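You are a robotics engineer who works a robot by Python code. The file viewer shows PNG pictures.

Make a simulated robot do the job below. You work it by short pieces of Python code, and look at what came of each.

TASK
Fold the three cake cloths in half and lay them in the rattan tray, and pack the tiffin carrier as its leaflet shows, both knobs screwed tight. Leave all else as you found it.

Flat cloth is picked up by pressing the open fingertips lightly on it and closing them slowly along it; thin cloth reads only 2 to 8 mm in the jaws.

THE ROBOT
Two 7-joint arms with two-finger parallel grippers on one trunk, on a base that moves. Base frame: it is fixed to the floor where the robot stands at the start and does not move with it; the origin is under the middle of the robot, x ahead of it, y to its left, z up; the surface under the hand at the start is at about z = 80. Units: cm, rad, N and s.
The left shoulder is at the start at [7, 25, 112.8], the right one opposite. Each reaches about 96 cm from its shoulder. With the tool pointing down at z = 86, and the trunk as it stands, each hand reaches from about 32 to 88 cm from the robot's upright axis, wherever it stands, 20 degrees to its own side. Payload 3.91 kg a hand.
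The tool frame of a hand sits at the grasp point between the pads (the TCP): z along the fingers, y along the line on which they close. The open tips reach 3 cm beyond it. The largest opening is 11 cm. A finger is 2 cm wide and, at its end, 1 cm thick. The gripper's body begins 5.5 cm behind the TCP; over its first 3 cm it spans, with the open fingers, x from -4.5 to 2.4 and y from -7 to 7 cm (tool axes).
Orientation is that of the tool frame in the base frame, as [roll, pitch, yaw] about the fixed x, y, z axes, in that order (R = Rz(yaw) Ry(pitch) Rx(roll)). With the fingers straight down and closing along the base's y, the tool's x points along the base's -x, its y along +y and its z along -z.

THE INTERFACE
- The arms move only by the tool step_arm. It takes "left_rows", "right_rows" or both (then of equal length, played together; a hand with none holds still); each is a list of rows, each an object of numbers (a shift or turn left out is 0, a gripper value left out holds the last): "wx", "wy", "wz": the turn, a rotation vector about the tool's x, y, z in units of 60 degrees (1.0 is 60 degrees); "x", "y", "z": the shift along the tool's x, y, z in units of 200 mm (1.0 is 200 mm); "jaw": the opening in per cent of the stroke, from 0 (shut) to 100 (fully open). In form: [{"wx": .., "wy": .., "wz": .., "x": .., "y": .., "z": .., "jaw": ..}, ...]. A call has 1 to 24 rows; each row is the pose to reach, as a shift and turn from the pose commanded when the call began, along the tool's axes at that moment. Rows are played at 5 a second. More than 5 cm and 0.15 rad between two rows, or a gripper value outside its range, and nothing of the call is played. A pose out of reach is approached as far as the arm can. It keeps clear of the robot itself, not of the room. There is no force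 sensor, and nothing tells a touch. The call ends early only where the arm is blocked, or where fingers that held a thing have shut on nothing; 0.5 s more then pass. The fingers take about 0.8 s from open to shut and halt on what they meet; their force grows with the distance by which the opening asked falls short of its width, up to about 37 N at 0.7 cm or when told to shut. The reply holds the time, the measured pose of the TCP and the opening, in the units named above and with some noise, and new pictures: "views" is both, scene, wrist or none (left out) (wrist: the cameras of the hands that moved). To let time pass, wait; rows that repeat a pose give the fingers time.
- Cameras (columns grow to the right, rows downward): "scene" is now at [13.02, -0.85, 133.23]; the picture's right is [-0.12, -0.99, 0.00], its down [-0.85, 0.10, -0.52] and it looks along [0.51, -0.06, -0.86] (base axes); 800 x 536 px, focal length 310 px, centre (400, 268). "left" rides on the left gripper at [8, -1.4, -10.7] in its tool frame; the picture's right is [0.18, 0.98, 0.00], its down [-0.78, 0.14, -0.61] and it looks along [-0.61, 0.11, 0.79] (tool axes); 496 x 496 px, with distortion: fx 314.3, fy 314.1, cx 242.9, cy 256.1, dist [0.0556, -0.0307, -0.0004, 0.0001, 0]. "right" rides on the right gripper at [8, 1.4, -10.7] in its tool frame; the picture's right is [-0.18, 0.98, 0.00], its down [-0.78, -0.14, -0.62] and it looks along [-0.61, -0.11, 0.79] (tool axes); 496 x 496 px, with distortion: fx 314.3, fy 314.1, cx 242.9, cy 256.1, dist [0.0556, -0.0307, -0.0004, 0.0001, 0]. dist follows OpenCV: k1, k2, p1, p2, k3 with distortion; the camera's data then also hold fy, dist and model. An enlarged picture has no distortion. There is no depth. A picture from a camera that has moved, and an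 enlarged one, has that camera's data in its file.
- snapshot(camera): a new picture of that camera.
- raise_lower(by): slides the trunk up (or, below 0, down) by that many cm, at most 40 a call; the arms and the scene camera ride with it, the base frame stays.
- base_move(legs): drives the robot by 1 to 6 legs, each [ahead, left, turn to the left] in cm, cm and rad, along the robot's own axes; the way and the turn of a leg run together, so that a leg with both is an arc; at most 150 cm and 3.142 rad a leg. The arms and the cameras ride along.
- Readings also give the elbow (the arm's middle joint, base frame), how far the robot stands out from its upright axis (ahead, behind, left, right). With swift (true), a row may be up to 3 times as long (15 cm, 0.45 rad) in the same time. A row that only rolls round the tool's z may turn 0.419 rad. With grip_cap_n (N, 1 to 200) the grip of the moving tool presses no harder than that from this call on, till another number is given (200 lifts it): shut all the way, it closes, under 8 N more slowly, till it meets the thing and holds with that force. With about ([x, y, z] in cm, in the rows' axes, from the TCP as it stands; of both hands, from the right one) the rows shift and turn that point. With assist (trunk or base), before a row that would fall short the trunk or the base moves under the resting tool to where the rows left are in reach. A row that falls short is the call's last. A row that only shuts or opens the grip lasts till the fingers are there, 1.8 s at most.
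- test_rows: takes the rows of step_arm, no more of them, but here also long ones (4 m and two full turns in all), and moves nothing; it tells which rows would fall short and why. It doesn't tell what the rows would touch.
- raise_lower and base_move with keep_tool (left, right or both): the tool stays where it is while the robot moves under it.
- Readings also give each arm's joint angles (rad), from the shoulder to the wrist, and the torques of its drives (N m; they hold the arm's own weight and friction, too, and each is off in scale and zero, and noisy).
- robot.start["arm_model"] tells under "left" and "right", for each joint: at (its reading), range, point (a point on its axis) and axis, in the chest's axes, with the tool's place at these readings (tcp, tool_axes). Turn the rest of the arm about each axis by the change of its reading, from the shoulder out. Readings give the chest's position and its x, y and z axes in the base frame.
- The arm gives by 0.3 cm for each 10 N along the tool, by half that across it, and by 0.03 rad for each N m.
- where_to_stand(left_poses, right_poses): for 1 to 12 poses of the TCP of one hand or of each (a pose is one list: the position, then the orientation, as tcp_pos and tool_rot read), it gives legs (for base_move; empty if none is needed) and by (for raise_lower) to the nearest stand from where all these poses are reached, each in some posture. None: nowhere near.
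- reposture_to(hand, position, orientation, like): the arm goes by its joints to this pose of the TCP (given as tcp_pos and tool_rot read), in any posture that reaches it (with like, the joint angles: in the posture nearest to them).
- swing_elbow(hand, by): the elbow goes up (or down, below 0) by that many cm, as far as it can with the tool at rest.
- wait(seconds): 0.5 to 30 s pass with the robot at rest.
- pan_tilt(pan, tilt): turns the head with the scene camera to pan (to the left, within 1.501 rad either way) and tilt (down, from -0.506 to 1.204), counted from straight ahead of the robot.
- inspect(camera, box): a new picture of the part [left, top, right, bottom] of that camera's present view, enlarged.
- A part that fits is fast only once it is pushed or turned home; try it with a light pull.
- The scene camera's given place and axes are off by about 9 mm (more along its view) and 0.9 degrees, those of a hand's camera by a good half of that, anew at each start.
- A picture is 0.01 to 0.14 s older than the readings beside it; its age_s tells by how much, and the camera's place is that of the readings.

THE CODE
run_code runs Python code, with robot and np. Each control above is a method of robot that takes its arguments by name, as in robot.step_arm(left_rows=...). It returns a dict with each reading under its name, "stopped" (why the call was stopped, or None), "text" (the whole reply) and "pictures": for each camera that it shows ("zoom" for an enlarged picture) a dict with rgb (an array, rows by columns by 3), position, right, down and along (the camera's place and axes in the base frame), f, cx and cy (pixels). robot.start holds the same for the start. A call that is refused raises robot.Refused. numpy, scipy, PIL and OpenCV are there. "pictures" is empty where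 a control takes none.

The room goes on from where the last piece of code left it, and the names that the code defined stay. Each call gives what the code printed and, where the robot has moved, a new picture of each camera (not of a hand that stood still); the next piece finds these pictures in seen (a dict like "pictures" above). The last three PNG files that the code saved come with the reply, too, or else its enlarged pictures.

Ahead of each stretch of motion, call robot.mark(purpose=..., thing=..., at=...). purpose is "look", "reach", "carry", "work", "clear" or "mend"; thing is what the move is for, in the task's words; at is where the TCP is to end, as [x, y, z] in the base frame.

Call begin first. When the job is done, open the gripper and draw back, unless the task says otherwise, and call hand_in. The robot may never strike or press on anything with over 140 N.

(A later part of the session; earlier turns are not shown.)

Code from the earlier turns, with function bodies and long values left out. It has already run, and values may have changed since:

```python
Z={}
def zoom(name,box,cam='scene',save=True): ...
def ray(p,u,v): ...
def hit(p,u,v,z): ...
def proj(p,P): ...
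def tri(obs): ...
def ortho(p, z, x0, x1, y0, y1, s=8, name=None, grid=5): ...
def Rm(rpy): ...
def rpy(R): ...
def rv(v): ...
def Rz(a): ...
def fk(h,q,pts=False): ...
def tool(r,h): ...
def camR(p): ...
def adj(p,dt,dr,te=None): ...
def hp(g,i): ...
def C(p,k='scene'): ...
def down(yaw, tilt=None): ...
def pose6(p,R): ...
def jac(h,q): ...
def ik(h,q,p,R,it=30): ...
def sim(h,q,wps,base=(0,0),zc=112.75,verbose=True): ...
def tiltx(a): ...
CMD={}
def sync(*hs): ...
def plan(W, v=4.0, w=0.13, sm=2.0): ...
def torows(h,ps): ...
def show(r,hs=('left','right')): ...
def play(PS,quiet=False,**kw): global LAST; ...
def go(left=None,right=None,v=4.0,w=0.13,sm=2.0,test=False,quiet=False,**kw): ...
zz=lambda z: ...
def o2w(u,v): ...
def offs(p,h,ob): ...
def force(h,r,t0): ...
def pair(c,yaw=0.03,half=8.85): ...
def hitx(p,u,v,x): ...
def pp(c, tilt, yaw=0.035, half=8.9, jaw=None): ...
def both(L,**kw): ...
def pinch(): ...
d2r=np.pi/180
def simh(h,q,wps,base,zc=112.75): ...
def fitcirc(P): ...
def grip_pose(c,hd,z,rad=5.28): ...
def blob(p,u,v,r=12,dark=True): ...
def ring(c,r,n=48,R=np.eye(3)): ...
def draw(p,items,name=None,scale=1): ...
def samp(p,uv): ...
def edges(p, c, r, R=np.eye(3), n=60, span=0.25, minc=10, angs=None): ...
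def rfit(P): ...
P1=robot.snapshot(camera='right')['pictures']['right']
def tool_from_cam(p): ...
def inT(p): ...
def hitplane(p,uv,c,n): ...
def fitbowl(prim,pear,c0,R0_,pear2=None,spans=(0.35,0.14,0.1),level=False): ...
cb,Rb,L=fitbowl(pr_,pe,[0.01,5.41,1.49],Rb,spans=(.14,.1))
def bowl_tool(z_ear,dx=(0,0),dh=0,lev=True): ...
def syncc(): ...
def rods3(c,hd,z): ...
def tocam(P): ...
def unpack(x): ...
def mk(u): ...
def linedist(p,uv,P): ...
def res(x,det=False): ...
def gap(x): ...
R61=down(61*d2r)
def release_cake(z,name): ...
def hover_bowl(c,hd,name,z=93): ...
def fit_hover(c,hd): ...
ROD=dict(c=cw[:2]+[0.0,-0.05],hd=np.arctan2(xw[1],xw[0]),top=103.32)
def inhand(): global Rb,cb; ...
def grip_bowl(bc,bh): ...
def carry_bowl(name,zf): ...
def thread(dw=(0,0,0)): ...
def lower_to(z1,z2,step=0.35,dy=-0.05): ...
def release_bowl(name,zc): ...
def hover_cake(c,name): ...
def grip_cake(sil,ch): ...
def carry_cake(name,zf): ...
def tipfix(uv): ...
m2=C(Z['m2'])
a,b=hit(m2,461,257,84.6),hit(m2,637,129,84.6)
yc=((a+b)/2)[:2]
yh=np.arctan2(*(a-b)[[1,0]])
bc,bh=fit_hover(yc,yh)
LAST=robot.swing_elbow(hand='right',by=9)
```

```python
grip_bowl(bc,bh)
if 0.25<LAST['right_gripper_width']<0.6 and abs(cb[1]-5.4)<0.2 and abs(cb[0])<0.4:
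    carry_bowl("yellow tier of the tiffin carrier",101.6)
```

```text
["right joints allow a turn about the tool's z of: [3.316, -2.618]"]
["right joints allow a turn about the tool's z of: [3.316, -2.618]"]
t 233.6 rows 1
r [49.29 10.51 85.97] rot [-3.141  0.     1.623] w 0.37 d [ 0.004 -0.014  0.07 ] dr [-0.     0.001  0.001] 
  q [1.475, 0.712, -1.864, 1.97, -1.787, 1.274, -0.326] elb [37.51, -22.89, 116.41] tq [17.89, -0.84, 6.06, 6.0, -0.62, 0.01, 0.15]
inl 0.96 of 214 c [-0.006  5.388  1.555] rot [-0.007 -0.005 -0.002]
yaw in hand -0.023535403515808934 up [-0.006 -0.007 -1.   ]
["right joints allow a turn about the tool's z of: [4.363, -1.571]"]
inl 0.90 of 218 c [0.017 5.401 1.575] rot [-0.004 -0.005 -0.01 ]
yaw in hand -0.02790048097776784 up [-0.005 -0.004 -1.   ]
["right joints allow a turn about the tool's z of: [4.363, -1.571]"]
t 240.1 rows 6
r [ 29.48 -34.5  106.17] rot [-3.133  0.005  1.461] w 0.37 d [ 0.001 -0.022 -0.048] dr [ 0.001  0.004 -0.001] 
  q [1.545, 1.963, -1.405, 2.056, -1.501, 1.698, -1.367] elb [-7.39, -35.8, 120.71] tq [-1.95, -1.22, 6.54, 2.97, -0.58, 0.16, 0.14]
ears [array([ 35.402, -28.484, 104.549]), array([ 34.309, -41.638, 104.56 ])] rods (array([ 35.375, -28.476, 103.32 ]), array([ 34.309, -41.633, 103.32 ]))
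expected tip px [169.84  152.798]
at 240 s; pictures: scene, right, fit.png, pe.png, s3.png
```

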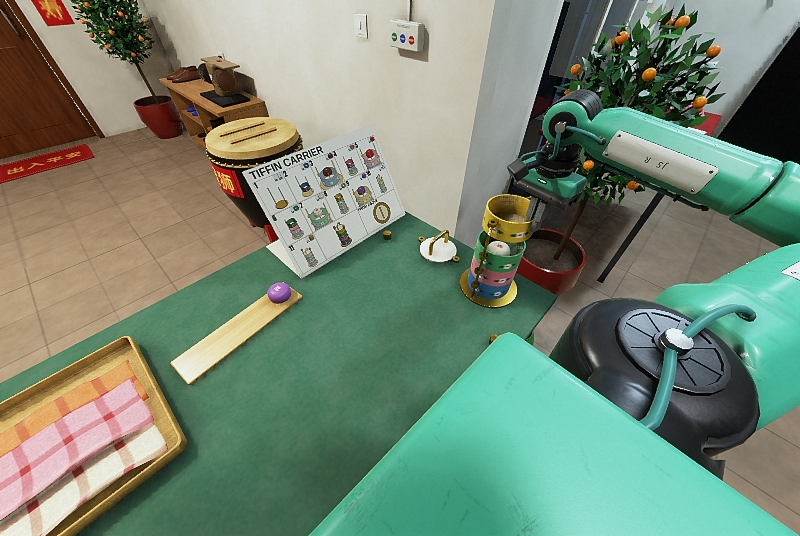

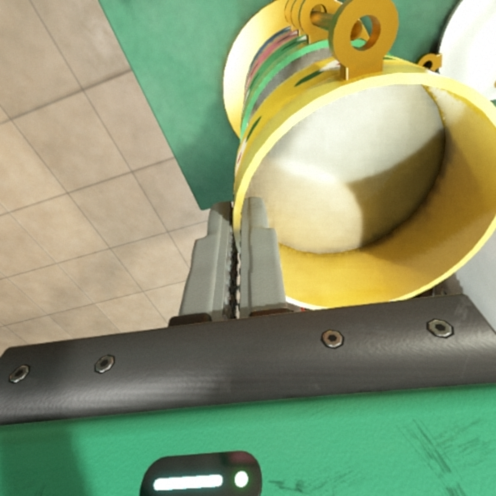

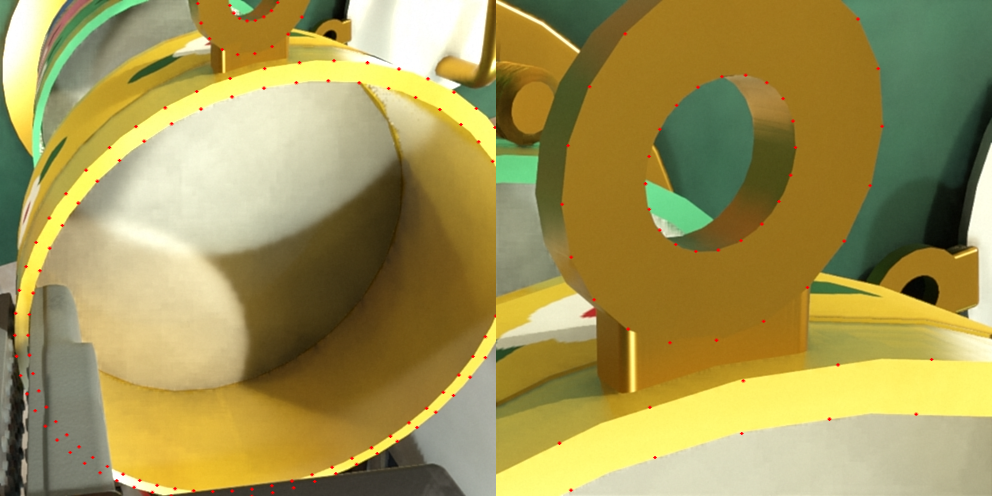

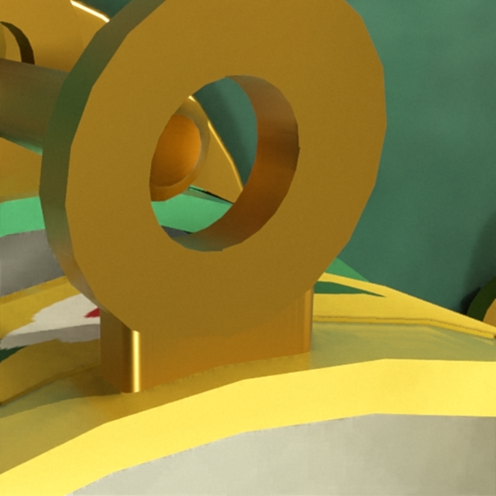

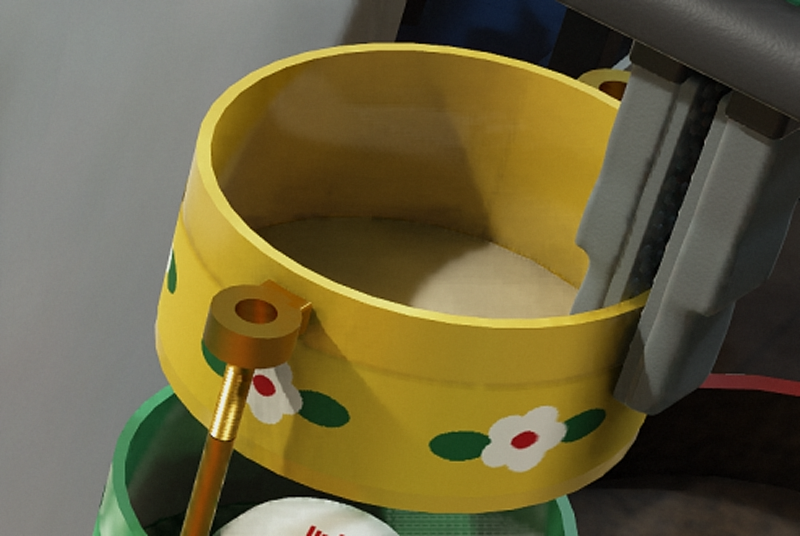

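```python
if thread(tipfix((172,151))):
    zc=lower_to(101.52,100.9,dy=-0.02)
    zoom('s3',[450,195,560,315])
```

```text
fix [ 0.015  0.006 -0.   ]
["right joints allow a turn about the tool's z of: [4.363, -1.571]"]
thread d [-0.003 -0.054 -0.   ]
["right joints allow a turn about the tool's z of: [4.363, -1.571]"]
["right joints allow a turn about the tool's z of: [4.363, -1.571]"]
101.52 101.81 [ 0.025 -2.203  3.572]
at 243 s; pictures: scene, right, th.png, s3.png
```

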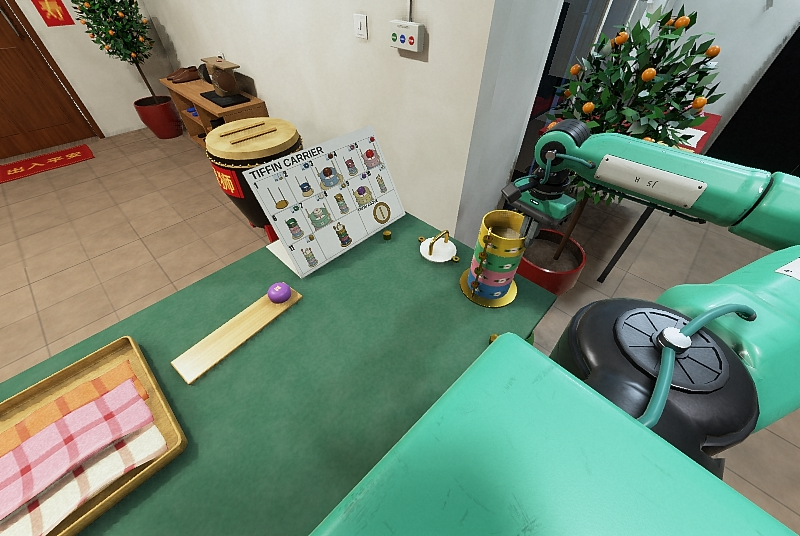

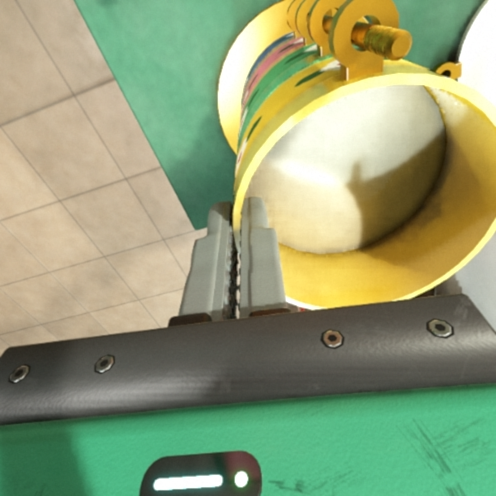

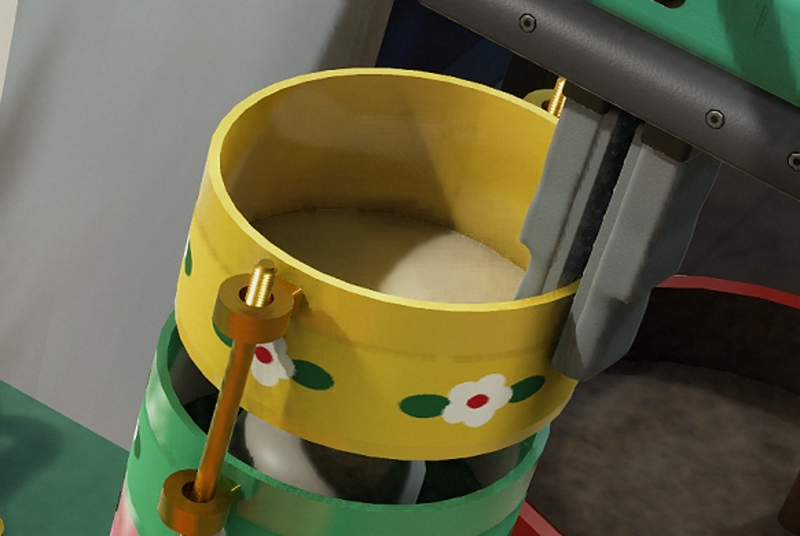

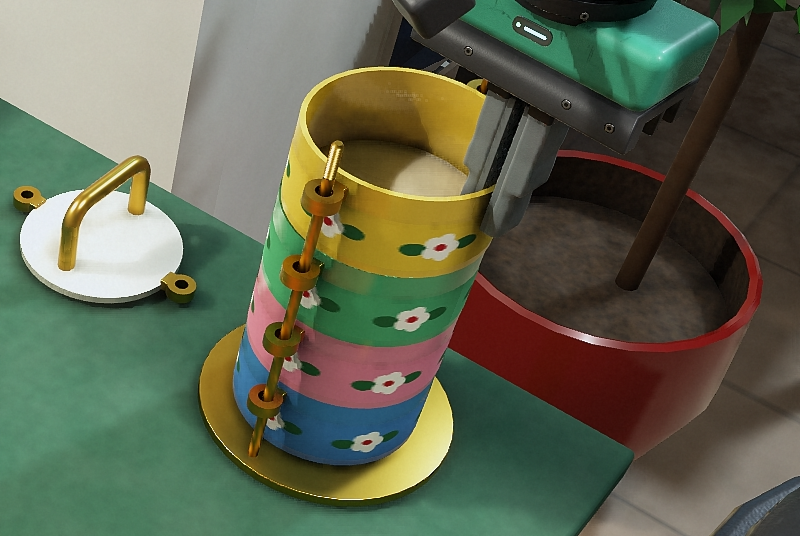

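```python
release_bowl("yellow tier of the tiffin carrier",101.8)
c=[69.7,7.9];robot.mark(purpose="reach",thing="purple cake",at=[c[0],c[1],83.7])
go(right=[([34,-28,111],None,25),([c[0]-3,c[1]-3.5,103],R61,66),([c[0],c[1],90],R61,66)],v=[3.5,4.6,3.5],sm=2)
zoom('ck',[130,40,380,290],'right')
```

```text
["right joints allow a turn about the tool's z of: [4.363, -1.571]"]
["right joints allow a turn about the tool's z of: [4.363, -1.571]"]
["right joints allow a turn about the tool's z of: [3.316, -2.618]"]
t 249.8 rows 19
r [69.81  7.81 90.01] rot [ 3.14  -0.002  1.065] w 7.17 d [ 0.11 -0.09  0.01] dr [ 0.001 -0.002  0.   ] 
  q [1.365, 0.515, -1.503, 1.279, -1.737, 1.482, -0.304] elb [41.18, -16.22, 112.7] tq [23.75, -0.09, 6.54, 5.2, -0.43, 0.25, 0.14]
at 250 s; pictures: scene, right, ck.png
```

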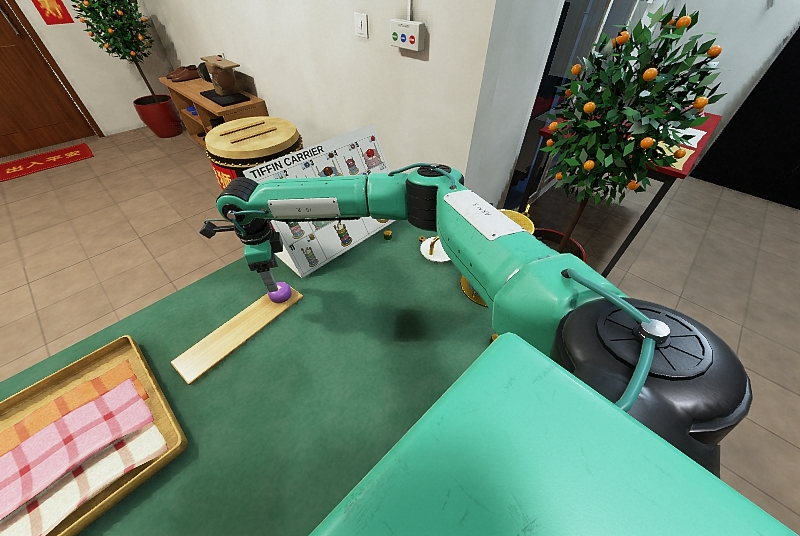

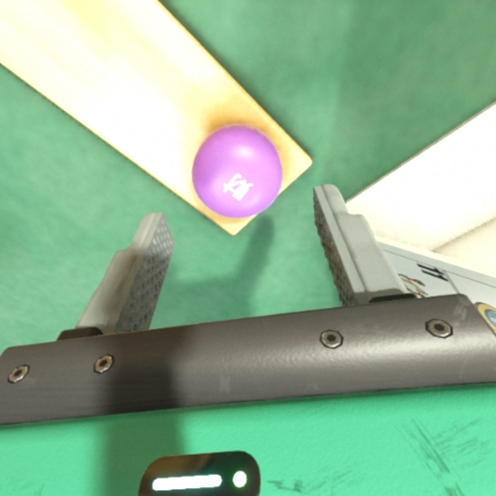

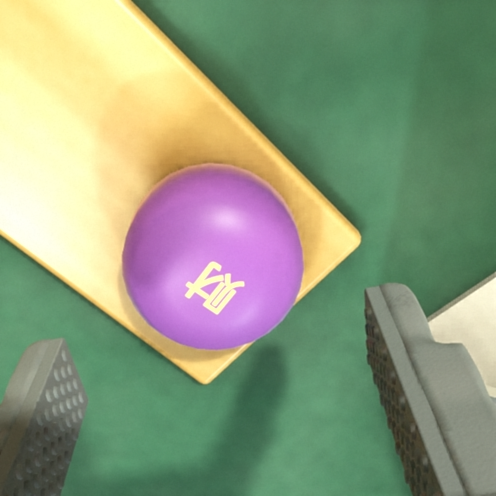

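```python
def grip_cake(sil,ch,z=83.62):
    ck=C(Z['ck'],'right2');a,b=hit(ck,*sil,81.55),hit(ck,*ch,83.4);c=(a+b)/2*[1,1,0];print(a,b)
    syncc()
    r=go(right=[(c+zz(87),R61),(c+zz(z),R61,62)],v=[2.2,1.4],sm=1.5)
    r=play({'right':[(c+zz(z),R61,0)]*2},grip_cap_n=5,quiet=True);print('w',r['right_gripper_width'])
    r=go(right=[(c+zz(85),R61),(c+zz(91),R61)],v=[.8,1.8],sm=1.5,quiet=True);print('w',r['right_gripper_width'])
    zoom('ck2',[130,90,380,340],'right');return (not r['stopped']) and r['right_gripper_width']>4.3
if grip_cake((212,256),(214,289)): carry_cake("purple cake",99.45)
```

```text
[69.733  8.025 81.55 ] [69.658  7.795 83.4  ]
["right joints allow a turn about the tool's z of: [3.316, -2.618]"]
t 251.5 rows 6
r [69.6   7.87 83.64] rot [3.141 0.002 1.065] w 6.89 d [-0.095 -0.04   0.02 ] dr [-0.002  0.     0.   ] 
  q [1.286, 0.487, -1.531, 1.216, -1.778, 1.395, -0.325] elb [41.01, -15.2, 109.79] tq [23.66, -0.04, 5.85, 5.75, -0.62, 0.18, 0.22]
["right joints allow a turn about the tool's z of: [3.316, -2.618]"]
w 4.82
["right joints allow a turn about the tool's z of: [3.316, -2.618]"]
w 4.84
["right joints allow a turn about the tool's z of: [3.84, -1.92]"]
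["right joints allow a turn about the tool's z of: [3.84, -1.92]"]
t 262.5 rows 8
r [ 34.84 -35.19  99.44] rot [-3.14   0.     1.063] w 4.84 d [ 0.006 -0.056 -0.01 ] dr [ 0.001  0.001 -0.002] 
  q [1.461, 1.834, -1.522, 1.95, -1.566, 1.506, -0.951] elb [-2.4, -37.2, 121.0] tq [0.34, 0.88, 6.13, 3.4, -0.56, 0.33, 0.21]
at 262 s; pictures: scene, right, ck2.png, s3.png
```

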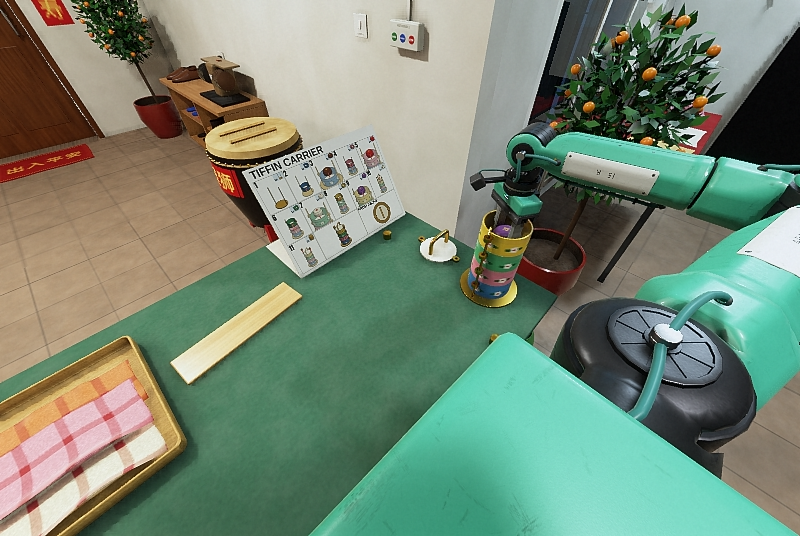

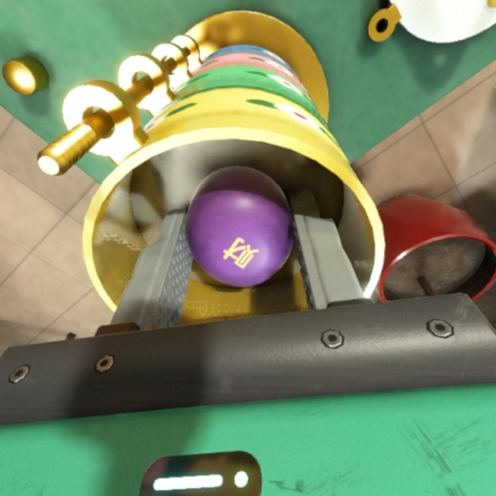

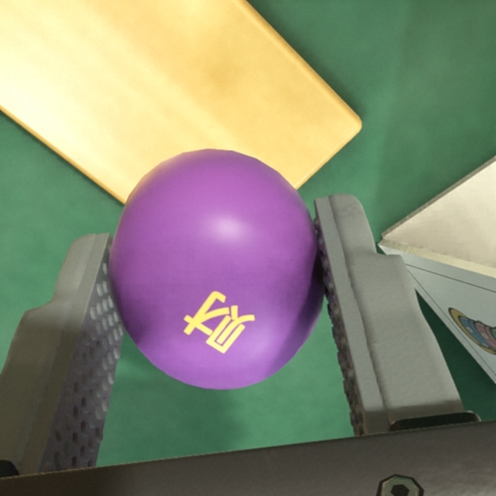

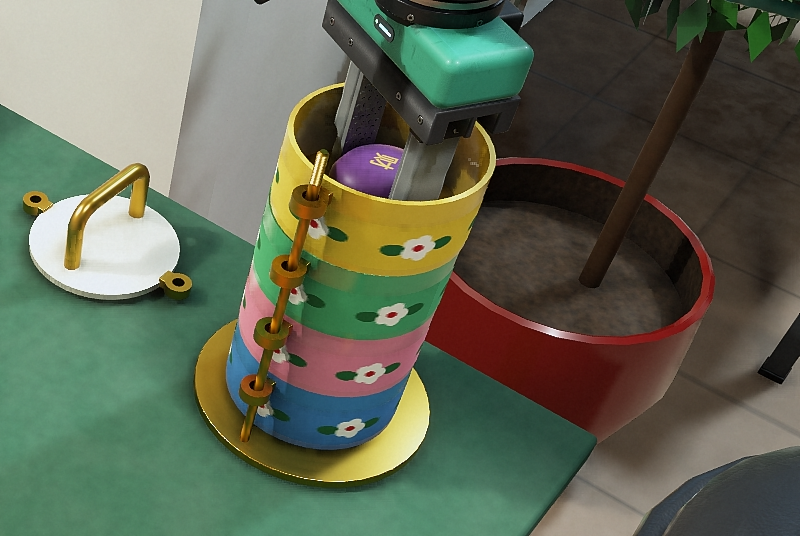

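```python
release_cake(99.33,"purple cake")
zoom('lid',[410,220,470,275])
ld=C(Z['lid'])
```

```text
["right joints allow a turn about the tool's z of: [3.84, -1.92]"]
w 6.31
["right joints allow a turn about the tool's z of: [3.84, -1.92]"]
at 265 s; pictures: scene, right, in.png, lid.png
```

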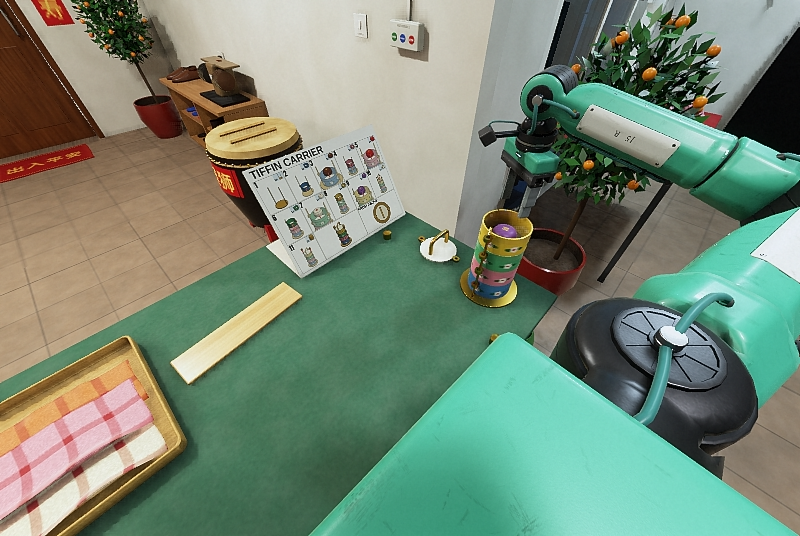

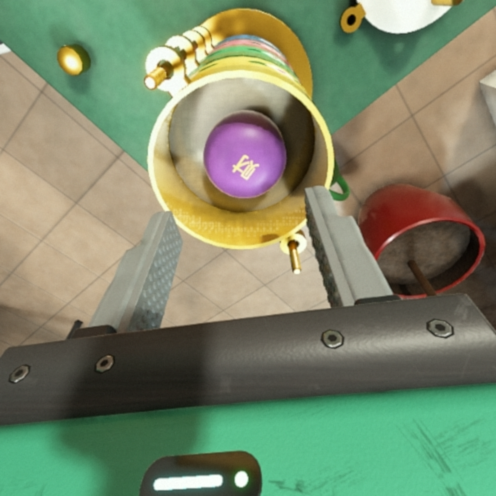

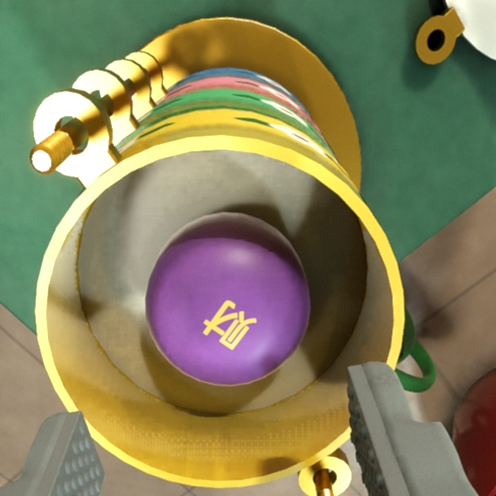

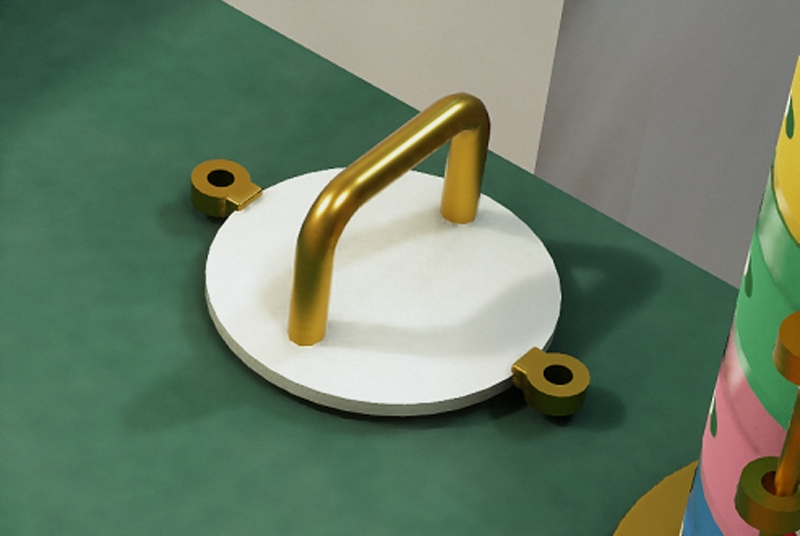

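```python
print(tri([(ld,558,375),(C(Z['in'],'right2'),436,40)]))
a,b=hit(ld,220,178,80.9),hit(ld,558,375,80.9);lc=(a+b)/2;lhd=np.arctan2(*(a-b)[[1,0]]);print(a,b,lc,lhd/d2r,np.linalg.norm(a-b))
f1,f2=hit(ld,307,335,80.7),hit(ld,458,213,80.7);print(f1,f2)
o,d=ray(ld,392,160);n=np.array([np.cos(lhd),np.sin(lhd),0]);bar=o+d*((lc-o)@n)/(d@n);print('bar',bar,'dia',np.linalg.norm(hit(ld,288,335,80.7)-hit(ld,326,335,80.7)))
Rl=down(lhd+np.pi/2)
simh('right',LAST['right_joint angles'],[([47,-35,109],Rl),([lc[0],lc[1],95],Rl),([lc[0],lc[1],87],Rl),([lc[0],lc[1],112],Rl),([35,-35,112],down(-4.6*d2r)),([35,-35,108],down(-4.6*d2r))],(-0.8,27),120.44)
```

```text
(array([ 47.182, -36.434,  80.662]), [0.01877758229923829, 0.018777582299254685])
[ 60.267 -35.529  80.9  ] [ 47.029 -36.22   80.9  ] [ 53.648 -35.874  80.9  ] 2.9882636408969647 13.256191527050271
[ 53.509 -32.228  80.7  ] [ 54.053 -39.965  80.7  ]
bar [ 53.631 -35.552  85.608] dia 1.157067692486693
[ 47 -35 109] err 0.00 [ 1.5   1.51 -1.3   1.64 -1.56  1.77 -1.49] elb [ 11. -38. 121.] fore 4 slope -11
[ 54. -36.  95.] err 0.00 [ 1.32  1.35 -1.43  1.42 -1.61  1.46 -1.55] elb [ 17. -37. 118.] fore 1 slope 6
[ 54. -36.  87.] err 0.00 [ 1.21  1.3  -1.49  1.36 -1.61  1.29 -1.56] elb [ 18. -36. 116.] fore 0 slope 16
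[ 54. -36. 112.] err 0.00 [ 1.58  1.32 -1.31  1.4  -1.62  1.84 -1.55] elb [ 18. -36. 121.] fore 1 slope -15
[ 35 -35 112] err 0.03 [ 1.57  1.79 -1.29  1.91 -1.48  1.84  0.21] elb [ -1. -37. 121.] fore 4 slope -16
[ 35 -35 108] err 0.00 [ 1.53  1.82 -1.37  1.93 -1.5   1.73  0.2 ] elb [ -2. -37. 121.] fore 4 slope -9
at 265 s; pictures: none, as the robot has not moved
```

```python
robot.mark(purpose="reach",thing="lid of the tiffin carrier",at=[53.7,-36,86.7])
syncc()
go(right=[([42,-35.4,108.5],down(75*d2r),50),([53.7,-35.9,103],Rl,36),([53.7,-35.9,93],Rl,36)],v=[3.5,4,3],sm=2)
zoom('lw',[100,40,400,340],'right');zoom('el',[400,150,560,310])
```

```text
["right joints allow a turn about the tool's z of: [4.538, -1.396]"]
t 267.9 rows 11
r [ 53.61 -36.03  93.04] rot [-3.136  0.003  1.623] w 3.94 d [-0.09 -0.13  0.04] dr [-0.003  0.005  0.   ] 
  q [1.26, 1.342, -1.395, 1.426, -1.627, 1.438, -1.546] elb [16.69, -36.71, 117.4] tq [12.23, 5.38, 6.98, 3.59, -0.37, 0.31, 0.13]
at 268 s; pictures: scene, right, lw.png, el.png
```

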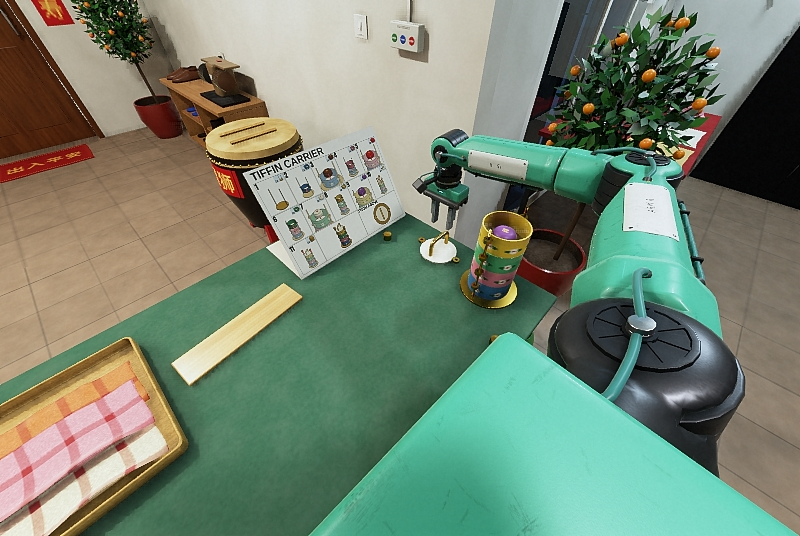

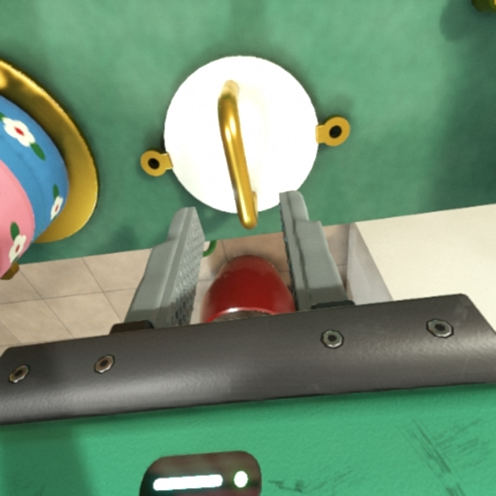

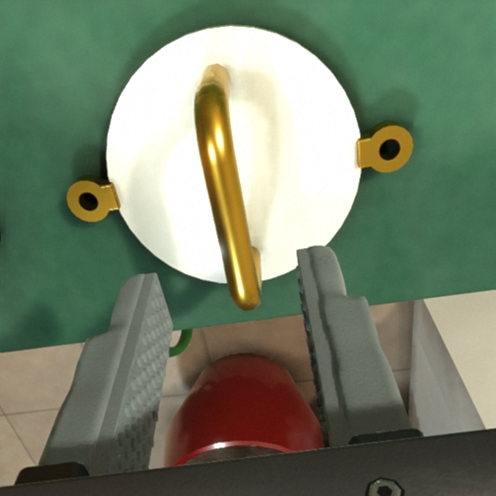

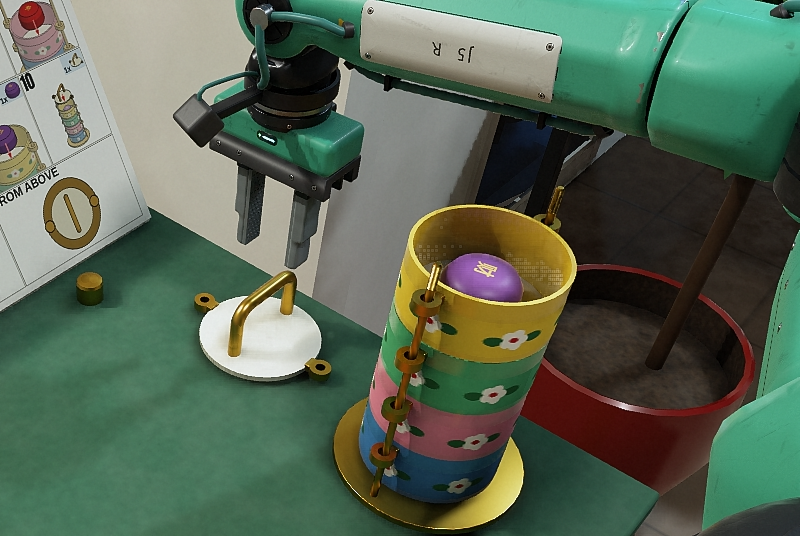

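```python
lw=C(Z['lw'],'right2')
for z in (80.6,80.8):
    a,b=hit(lw,390,149,z),hit(lw,89,201,z);print(z,(a+b)/2,np.linalg.norm(a-b),np.arctan2(*(a-b)[[1,0]])/d2r)
print('bar',hit(lw,214,140,85.5),hit(lw,241,265,85.5),tri([(lw,226,200),(ld,392,160)]))
a,b=hit(lw,390,149,80.7),hit(lw,89,201,80.7);lc=(a+b)/2;lhd=np.arctan2(*(a-b)[[1,0]]);Rl=down(lhd+np.pi/2)
syncc()
go(right=[([lc[0],lc[1],90],Rl),([lc[0],lc[1],86.7],Rl,26)],v=[2,1.6],sm=1.5)
go(right=[(None,None,0)],sm=0,grip_cap_n=200)
zoom('lw2',[80,60,430,410],'right')
```

```text
80.6 [ 53.623 -36.02   80.6  ] 13.289647869730196 2.834700047147849
80.8 [ 53.634 -35.948  80.8  ] 13.17283391013466 2.8347000471478854
bar [ 53.398 -33.021  85.5  ] [ 53.722 -37.702  85.5  ] (array([ 53.448, -35.06 ,  85.923]), [0.1618713508517271, 0.16187135085170407])
["right joints allow a turn about the tool's z of: [4.538, -1.396]"]
t 269.4 rows 6
r [ 53.57 -36.    86.69] rot [-3.14  -0.002  1.623] w 3.04 d [-0.059 -0.016 -0.01 ] dr [0.002 0.002 0.003] 
  q [1.244, 1.312, -1.524, 1.381, -1.602, 1.29, -1.555] elb [17.58, -36.3, 116.2] tq [12.22, 5.18, 6.94, 3.93, -0.54, 0.15, 0.12]
["right joints allow a turn about the tool's z of: [4.538, -1.396]"]
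t 270.4 rows 2
r [ 53.66 -36.01  86.66] rot [3.136 0.    1.623] w 1.1 d [ 0.031 -0.026 -0.04 ] dr [ 0.    -0.006  0.003] 
  q [1.243, 1.312, -1.522, 1.382, -1.604, 1.283, -1.555] elb [17.58, -36.3, 116.2] tq [12.96, 5.68, 6.5, 3.32, -0.58, 0.34, 0.22]
at 270 s; pictures: scene, right, lw2.png
```

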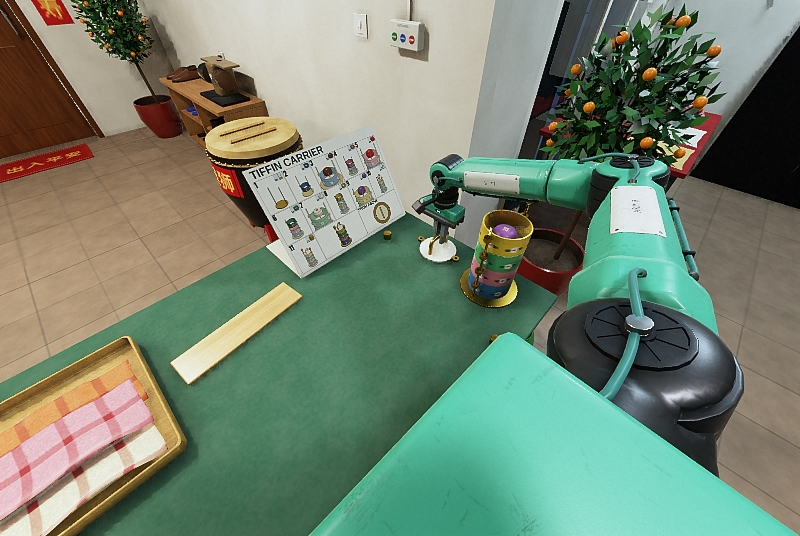

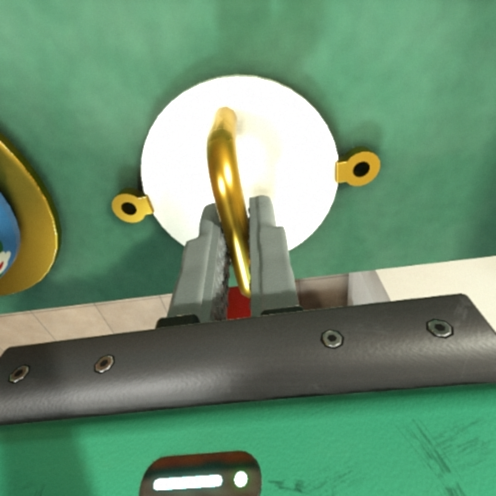

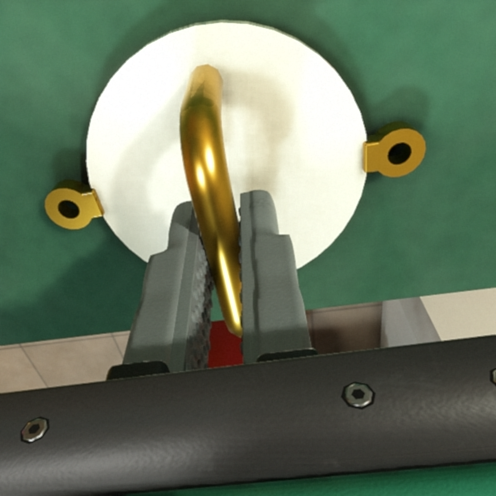

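```python
robot.mark(purpose="carry",thing="lid of the tiffin carrier",at=[34.85,-35.05,107.4])
syncc();p0,R0_=CMD['right'];Rt=down(ROD['hd']-np.pi/2)
go(right=[(p0+zz(3),R0_),([53,-36,108],down(25*d2r)),([48,-35.7,113],down(3*d2r)),([ROD['c'][0],ROD['c'][1],112.6],Rt)],v=[1.8,3.2,3.2,3],w=0.145,sm=2)
zoom('la',[90,150,180,240],'right');zoom('lb',[315,120,405,210],'right');zoom('lr',[110,50,410,350],'right',save=False);zoom('s3',[465,170,550,255])
```

```text
["right joints allow a turn about the tool's z of: [2.793, -3.142]"]
t 274.6 rows 19
r [ 34.76 -35.03 112.66] rot [-3.138 -0.001 -0.08 ] w 1.1 d [-0.082  0.024  0.06 ] dr [ 0.004 -0.001  0.001] 
  q [1.637, 1.789, -1.304, 1.908, -1.47, 1.883, 0.211] elb [-0.71, -37.61, 120.09] tq [1.51, -3.54, 7.36, 2.66, -0.5, 0.32, 0.13]
at 275 s; pictures: scene, right, la.png, lb.png, s3.png
```

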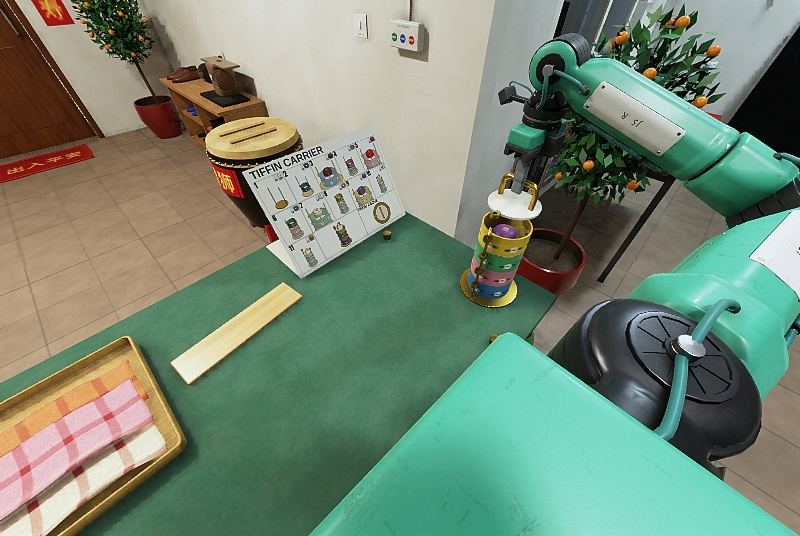

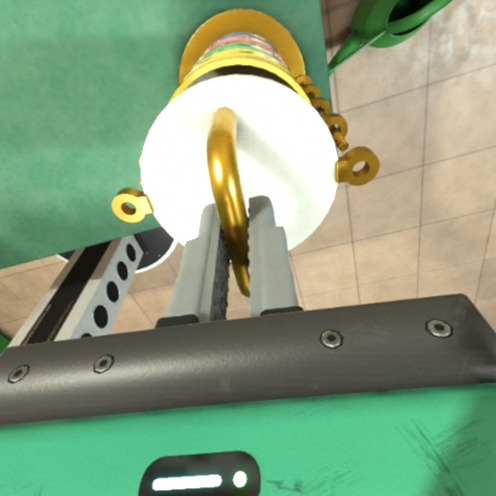

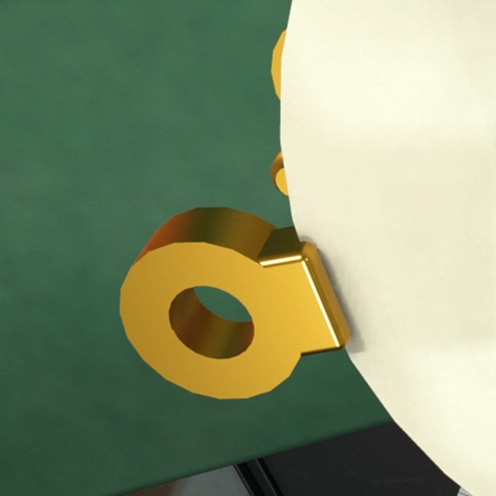

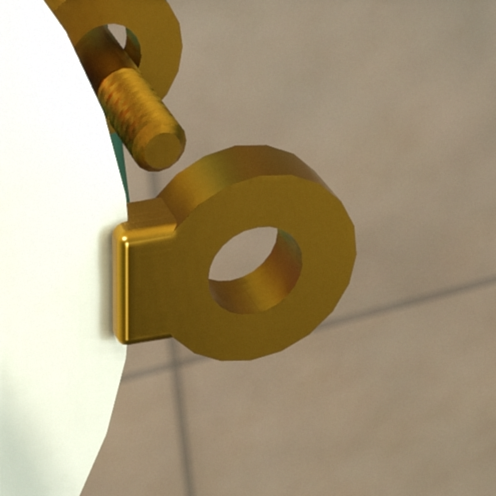

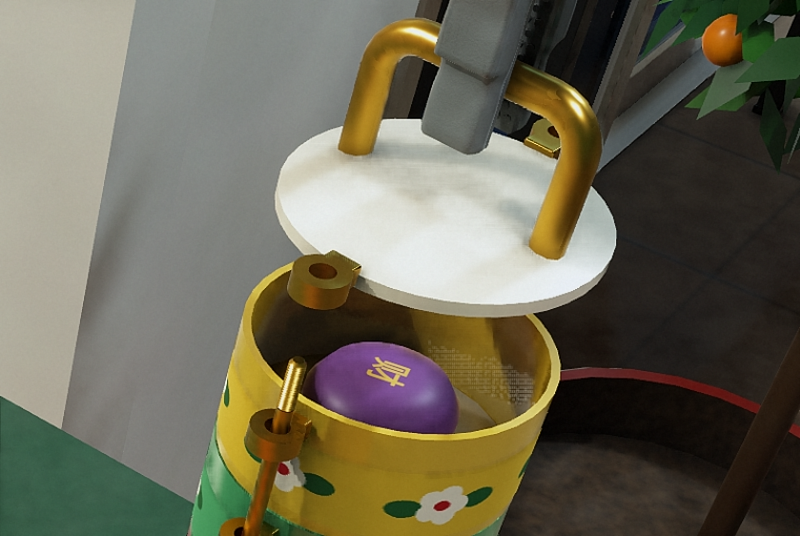

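```python
from scipy.optimize import brentq
def pairat(p1,uv1,p2,uv2):
    z=brentq(lambda z:np.linalg.norm(hit(p1,*uv1,z)-hit(p2,*uv2,z))-13.2,95,112);return hit(p1,*uv1,z),hit(p2,*uv2,z)
for k in ('right','right2'):
    la,lb=C(Z['la'],k),C(Z['lb'],k);E=pairat(la,(212,322),lb,(256,270));Tt=pairat(la,(294,181),lb,(163,151))
    print(k,'ears',E,'tips',Tt,'\n  diff',Tt[0]-E[0],Tt[1]-E[1])
s3=C(Z['s3']);e=tri([(s3,323,272),(la,212,322)]);t=tri([(s3,298,362),(la,294,181)]);print(e,t,t[0]-e[0])
print('scene only',hit(s3,298,362,103.26)-hit(s3,323,272,103.26+E[0][2]-Tt[0][2]))
```

```text
right ears (array([ 35.517, -28.476, 106.747]), array([ 34.488, -41.635, 106.747])) tips (array([ 35.495, -28.448, 103.223]), array([ 34.434, -41.605, 103.223])) 
  diff [-0.022  0.028 -3.524] [-0.053  0.03  -3.524]
right2 ears (array([ 35.431, -28.391, 106.808]), array([ 34.455, -41.555, 106.808])) tips (array([ 35.396, -28.347, 103.285]), array([ 34.384, -41.508, 103.285])) 
  diff [-0.034  0.044 -3.523] [-0.071  0.046 -3.523]
(array([ 35.348, -28.383, 106.747]), [0.0608063765818287, 0.06080637658182312]) (array([ 35.318, -28.327, 103.193]), [0.04976586860839099, 0.04976586860838207]) [-0.031  0.056 -3.555]
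scene only [-0.039  0.1   -3.523]
at 275 s; pictures: none, as the robot has not moved
```

```python
syncc();p,R=CMD['right'];p=p+[-0.045,0.045,0]
r=go(right=[(p+zz(-2.2),R),(p+zz(-4.3),R)],v=[1.2,.6],sm=1);d=tool(r,'right')[0]-CMD['right'][0]
zoom('th',[465,180,550,255])
if abs(d[2])<0.2:
    t0={'right':np.array(LAST['right_joint torques'])};z=107.3
    while True:
        r=go(right=[(np.r_[p[:2],z],R)],v=0.5,sm=0,quiet=True);zm=r['right_tcp_pos'][2];print(z,zm,force('right',r,t0['right']))
        if zm-z>0.2 or z<106.3: break
        z-=0.35
    zoom('s3',[465,180,550,255]);zoom('lr',[80,60,430,410],'right')
```

```text
["right joints allow a turn about the tool's z of: [2.793, -3.142]"]
t 276.4 rows 7
r [ 34.71 -35.07 108.33] rot [-3.138 -0.001 -0.08 ] w 1.1 d [-0.106 -0.128 -0.012] dr [0.001 0.003 0.001] 
  q [1.58, 1.82, -1.375, 1.937, -1.497, 1.756, 0.201] elb [-1.91, -37.29, 120.3] tq [1.01, -0.75, 6.83, 3.02, -0.54, 0.14, 0.17]
["right joints allow a turn about the tool's z of: [2.793, -3.142]"]
107.3 107.53 [-1.622 -1.844  5.764]
at 277 s; pictures: scene, right, th.png, s3.png, lr.png
```

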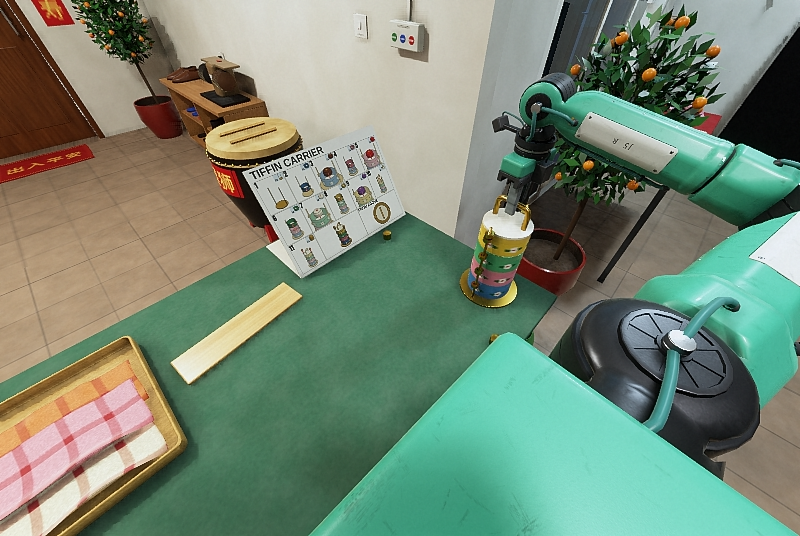

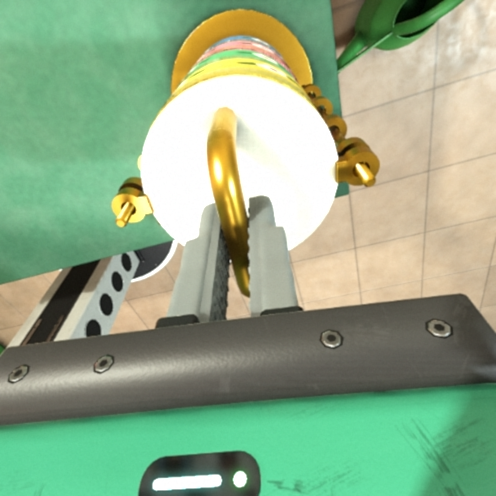

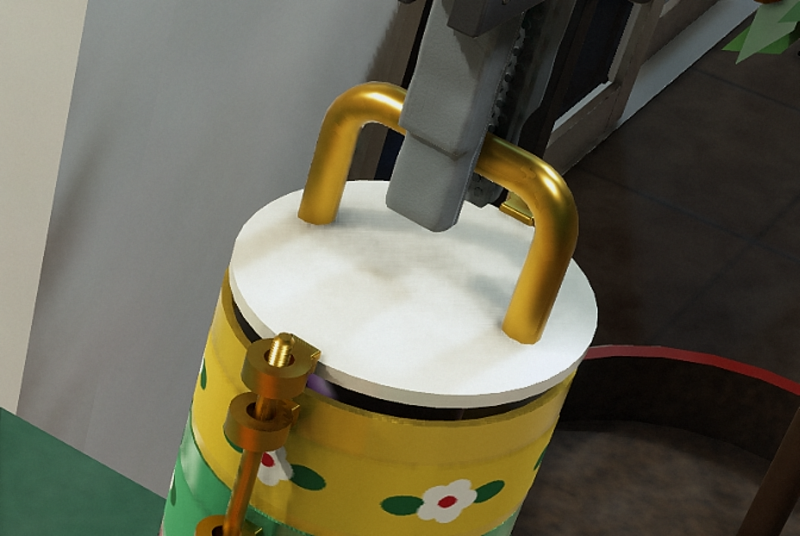

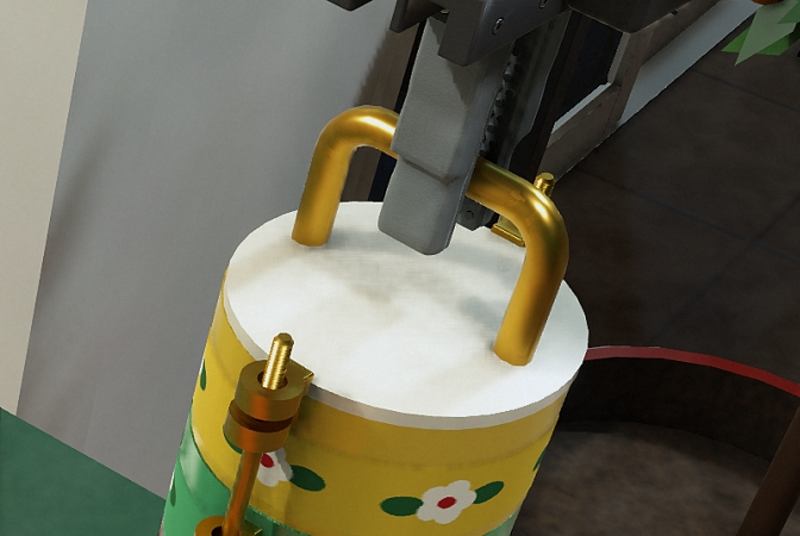

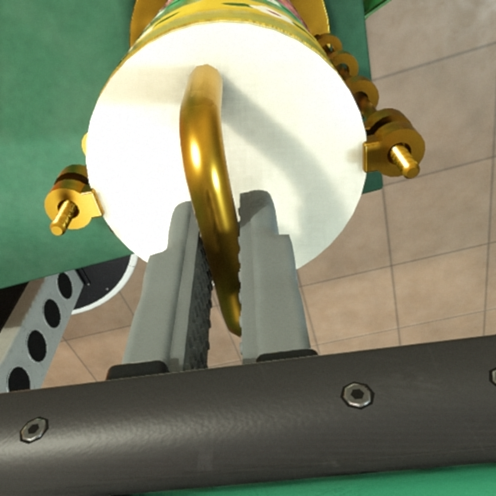

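```python
robot.mark(purpose="clear",thing="lid of the tiffin carrier",at=[34.8,-35,115.5])
p,R=CMD['right']
go(right=[(np.r_[p[:2],107.53],R,30)],sm=0,quiet=True)
LAST=robot.raise_lower(by=8);syncc();show(LAST,['right']);print(LAST['chest position'])
kB=hit(C(P1,'right2'),72,34,82.0);print('B',kB)
zoom('kA',[365,215,415,265],save=False);kk=C(Z['kA']);print(proj(kk,[68.8,-28.9,82]))
zoom('kA',[370,235,420,285])
zoom('top',[80,60,430,410],'right')
zc_=LAST['chest position'][2]
simh('right',LAST['right_joint angles'],[([kB[0],kB[1],112],down(60*d2r)),([kB[0],kB[1],83.3],down(90*d2r)),([kB[0],kB[1],108],down(120*d2r)),([35.4,-28.4,108],down(165*d2r)),([35.4,-28.4,113],down(90*d2r)),([68.8,-28.9,105],down(90*d2r)),([68.8,-28.9,83.3],down(90*d2r)),([60,-35,113],down(120*d2r)),([34.4,-41.5,108],down(165*d2r))],(-0.8,27),zc_)
```

```text
["right joints allow a turn about the tool's z of: [2.793, -3.142]"]
r [ 34.77 -35.   115.48] rot [-3.14  0.   -0.08] w 3.3 d [-0.121 -0.056  0.008] dr [0.001 0.002 0.001] 
  q [1.593, 1.822, -1.412, 1.943, -1.51, 1.738, 0.201] elb [-1.99, -37.31, 128.3] tq [1.79, -2.36, 6.89, 3.16, -0.41, 0.31, 0.23]
[-0.36, 26.79, 128.08]
B [ 23.9 -21.4  82. ]
[376.992 391.276]
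[ 24. -21. 112.] err 0.00 [ 1.61  2.06 -1.49  2.47 -1.49  1.66 -0.64] elb [-11. -34. 128.] fore 20 slope -5
[ 24. -21.  83.] err 0.00 [ 1.37  1.7  -2.29  2.19 -2.19  0.85 -0.86] elb [  2. -38. 128.] fore 37 slope 43
[ 24. -21. 108.] err 0.00 [ 1.52  2.06 -1.58  2.47 -1.6   1.52 -1.69] elb [-11. -34. 129.] fore 20 slope 3
[ 35. -28. 108.] err 0.00 [ 1.52  1.79 -1.57  2.09 -1.58  1.53 -2.58] elb [ -0. -37. 128.] fore 14 slope 2
[ 35. -28. 113.] err 0.01 [ 1.58  1.79 -1.47  2.09 -1.52  1.67 -1.27] elb [ -0. -38. 128.] fore 14 slope -6
[ 69. -29. 105.] err 0.00 [ 1.49  0.93 -1.54  0.98 -1.59  1.51 -1.52] elb [ 32. -29. 126.] fore -0 slope 3
[ 69. -29.  83.] err 0.00 [ 1.17  0.74 -1.55  0.64 -1.54  1.18 -1.67] elb [ 35. -23. 116.] fore -9 slope 22
[ 60 -35 113] err 0.00 [ 1.59  1.19 -1.5   1.23 -1.59  1.66 -2.06] elb [ 23. -34. 129.] fore -1 slope -5
[ 34. -42. 108.] err 0.00 [ 1.52  1.84 -1.56  1.77 -1.57  1.53 -2.94] elb [ -2. -37. 129.] fore -7 slope 2
at 280 s; pictures: scene, right, left, kA.png, top.png
```

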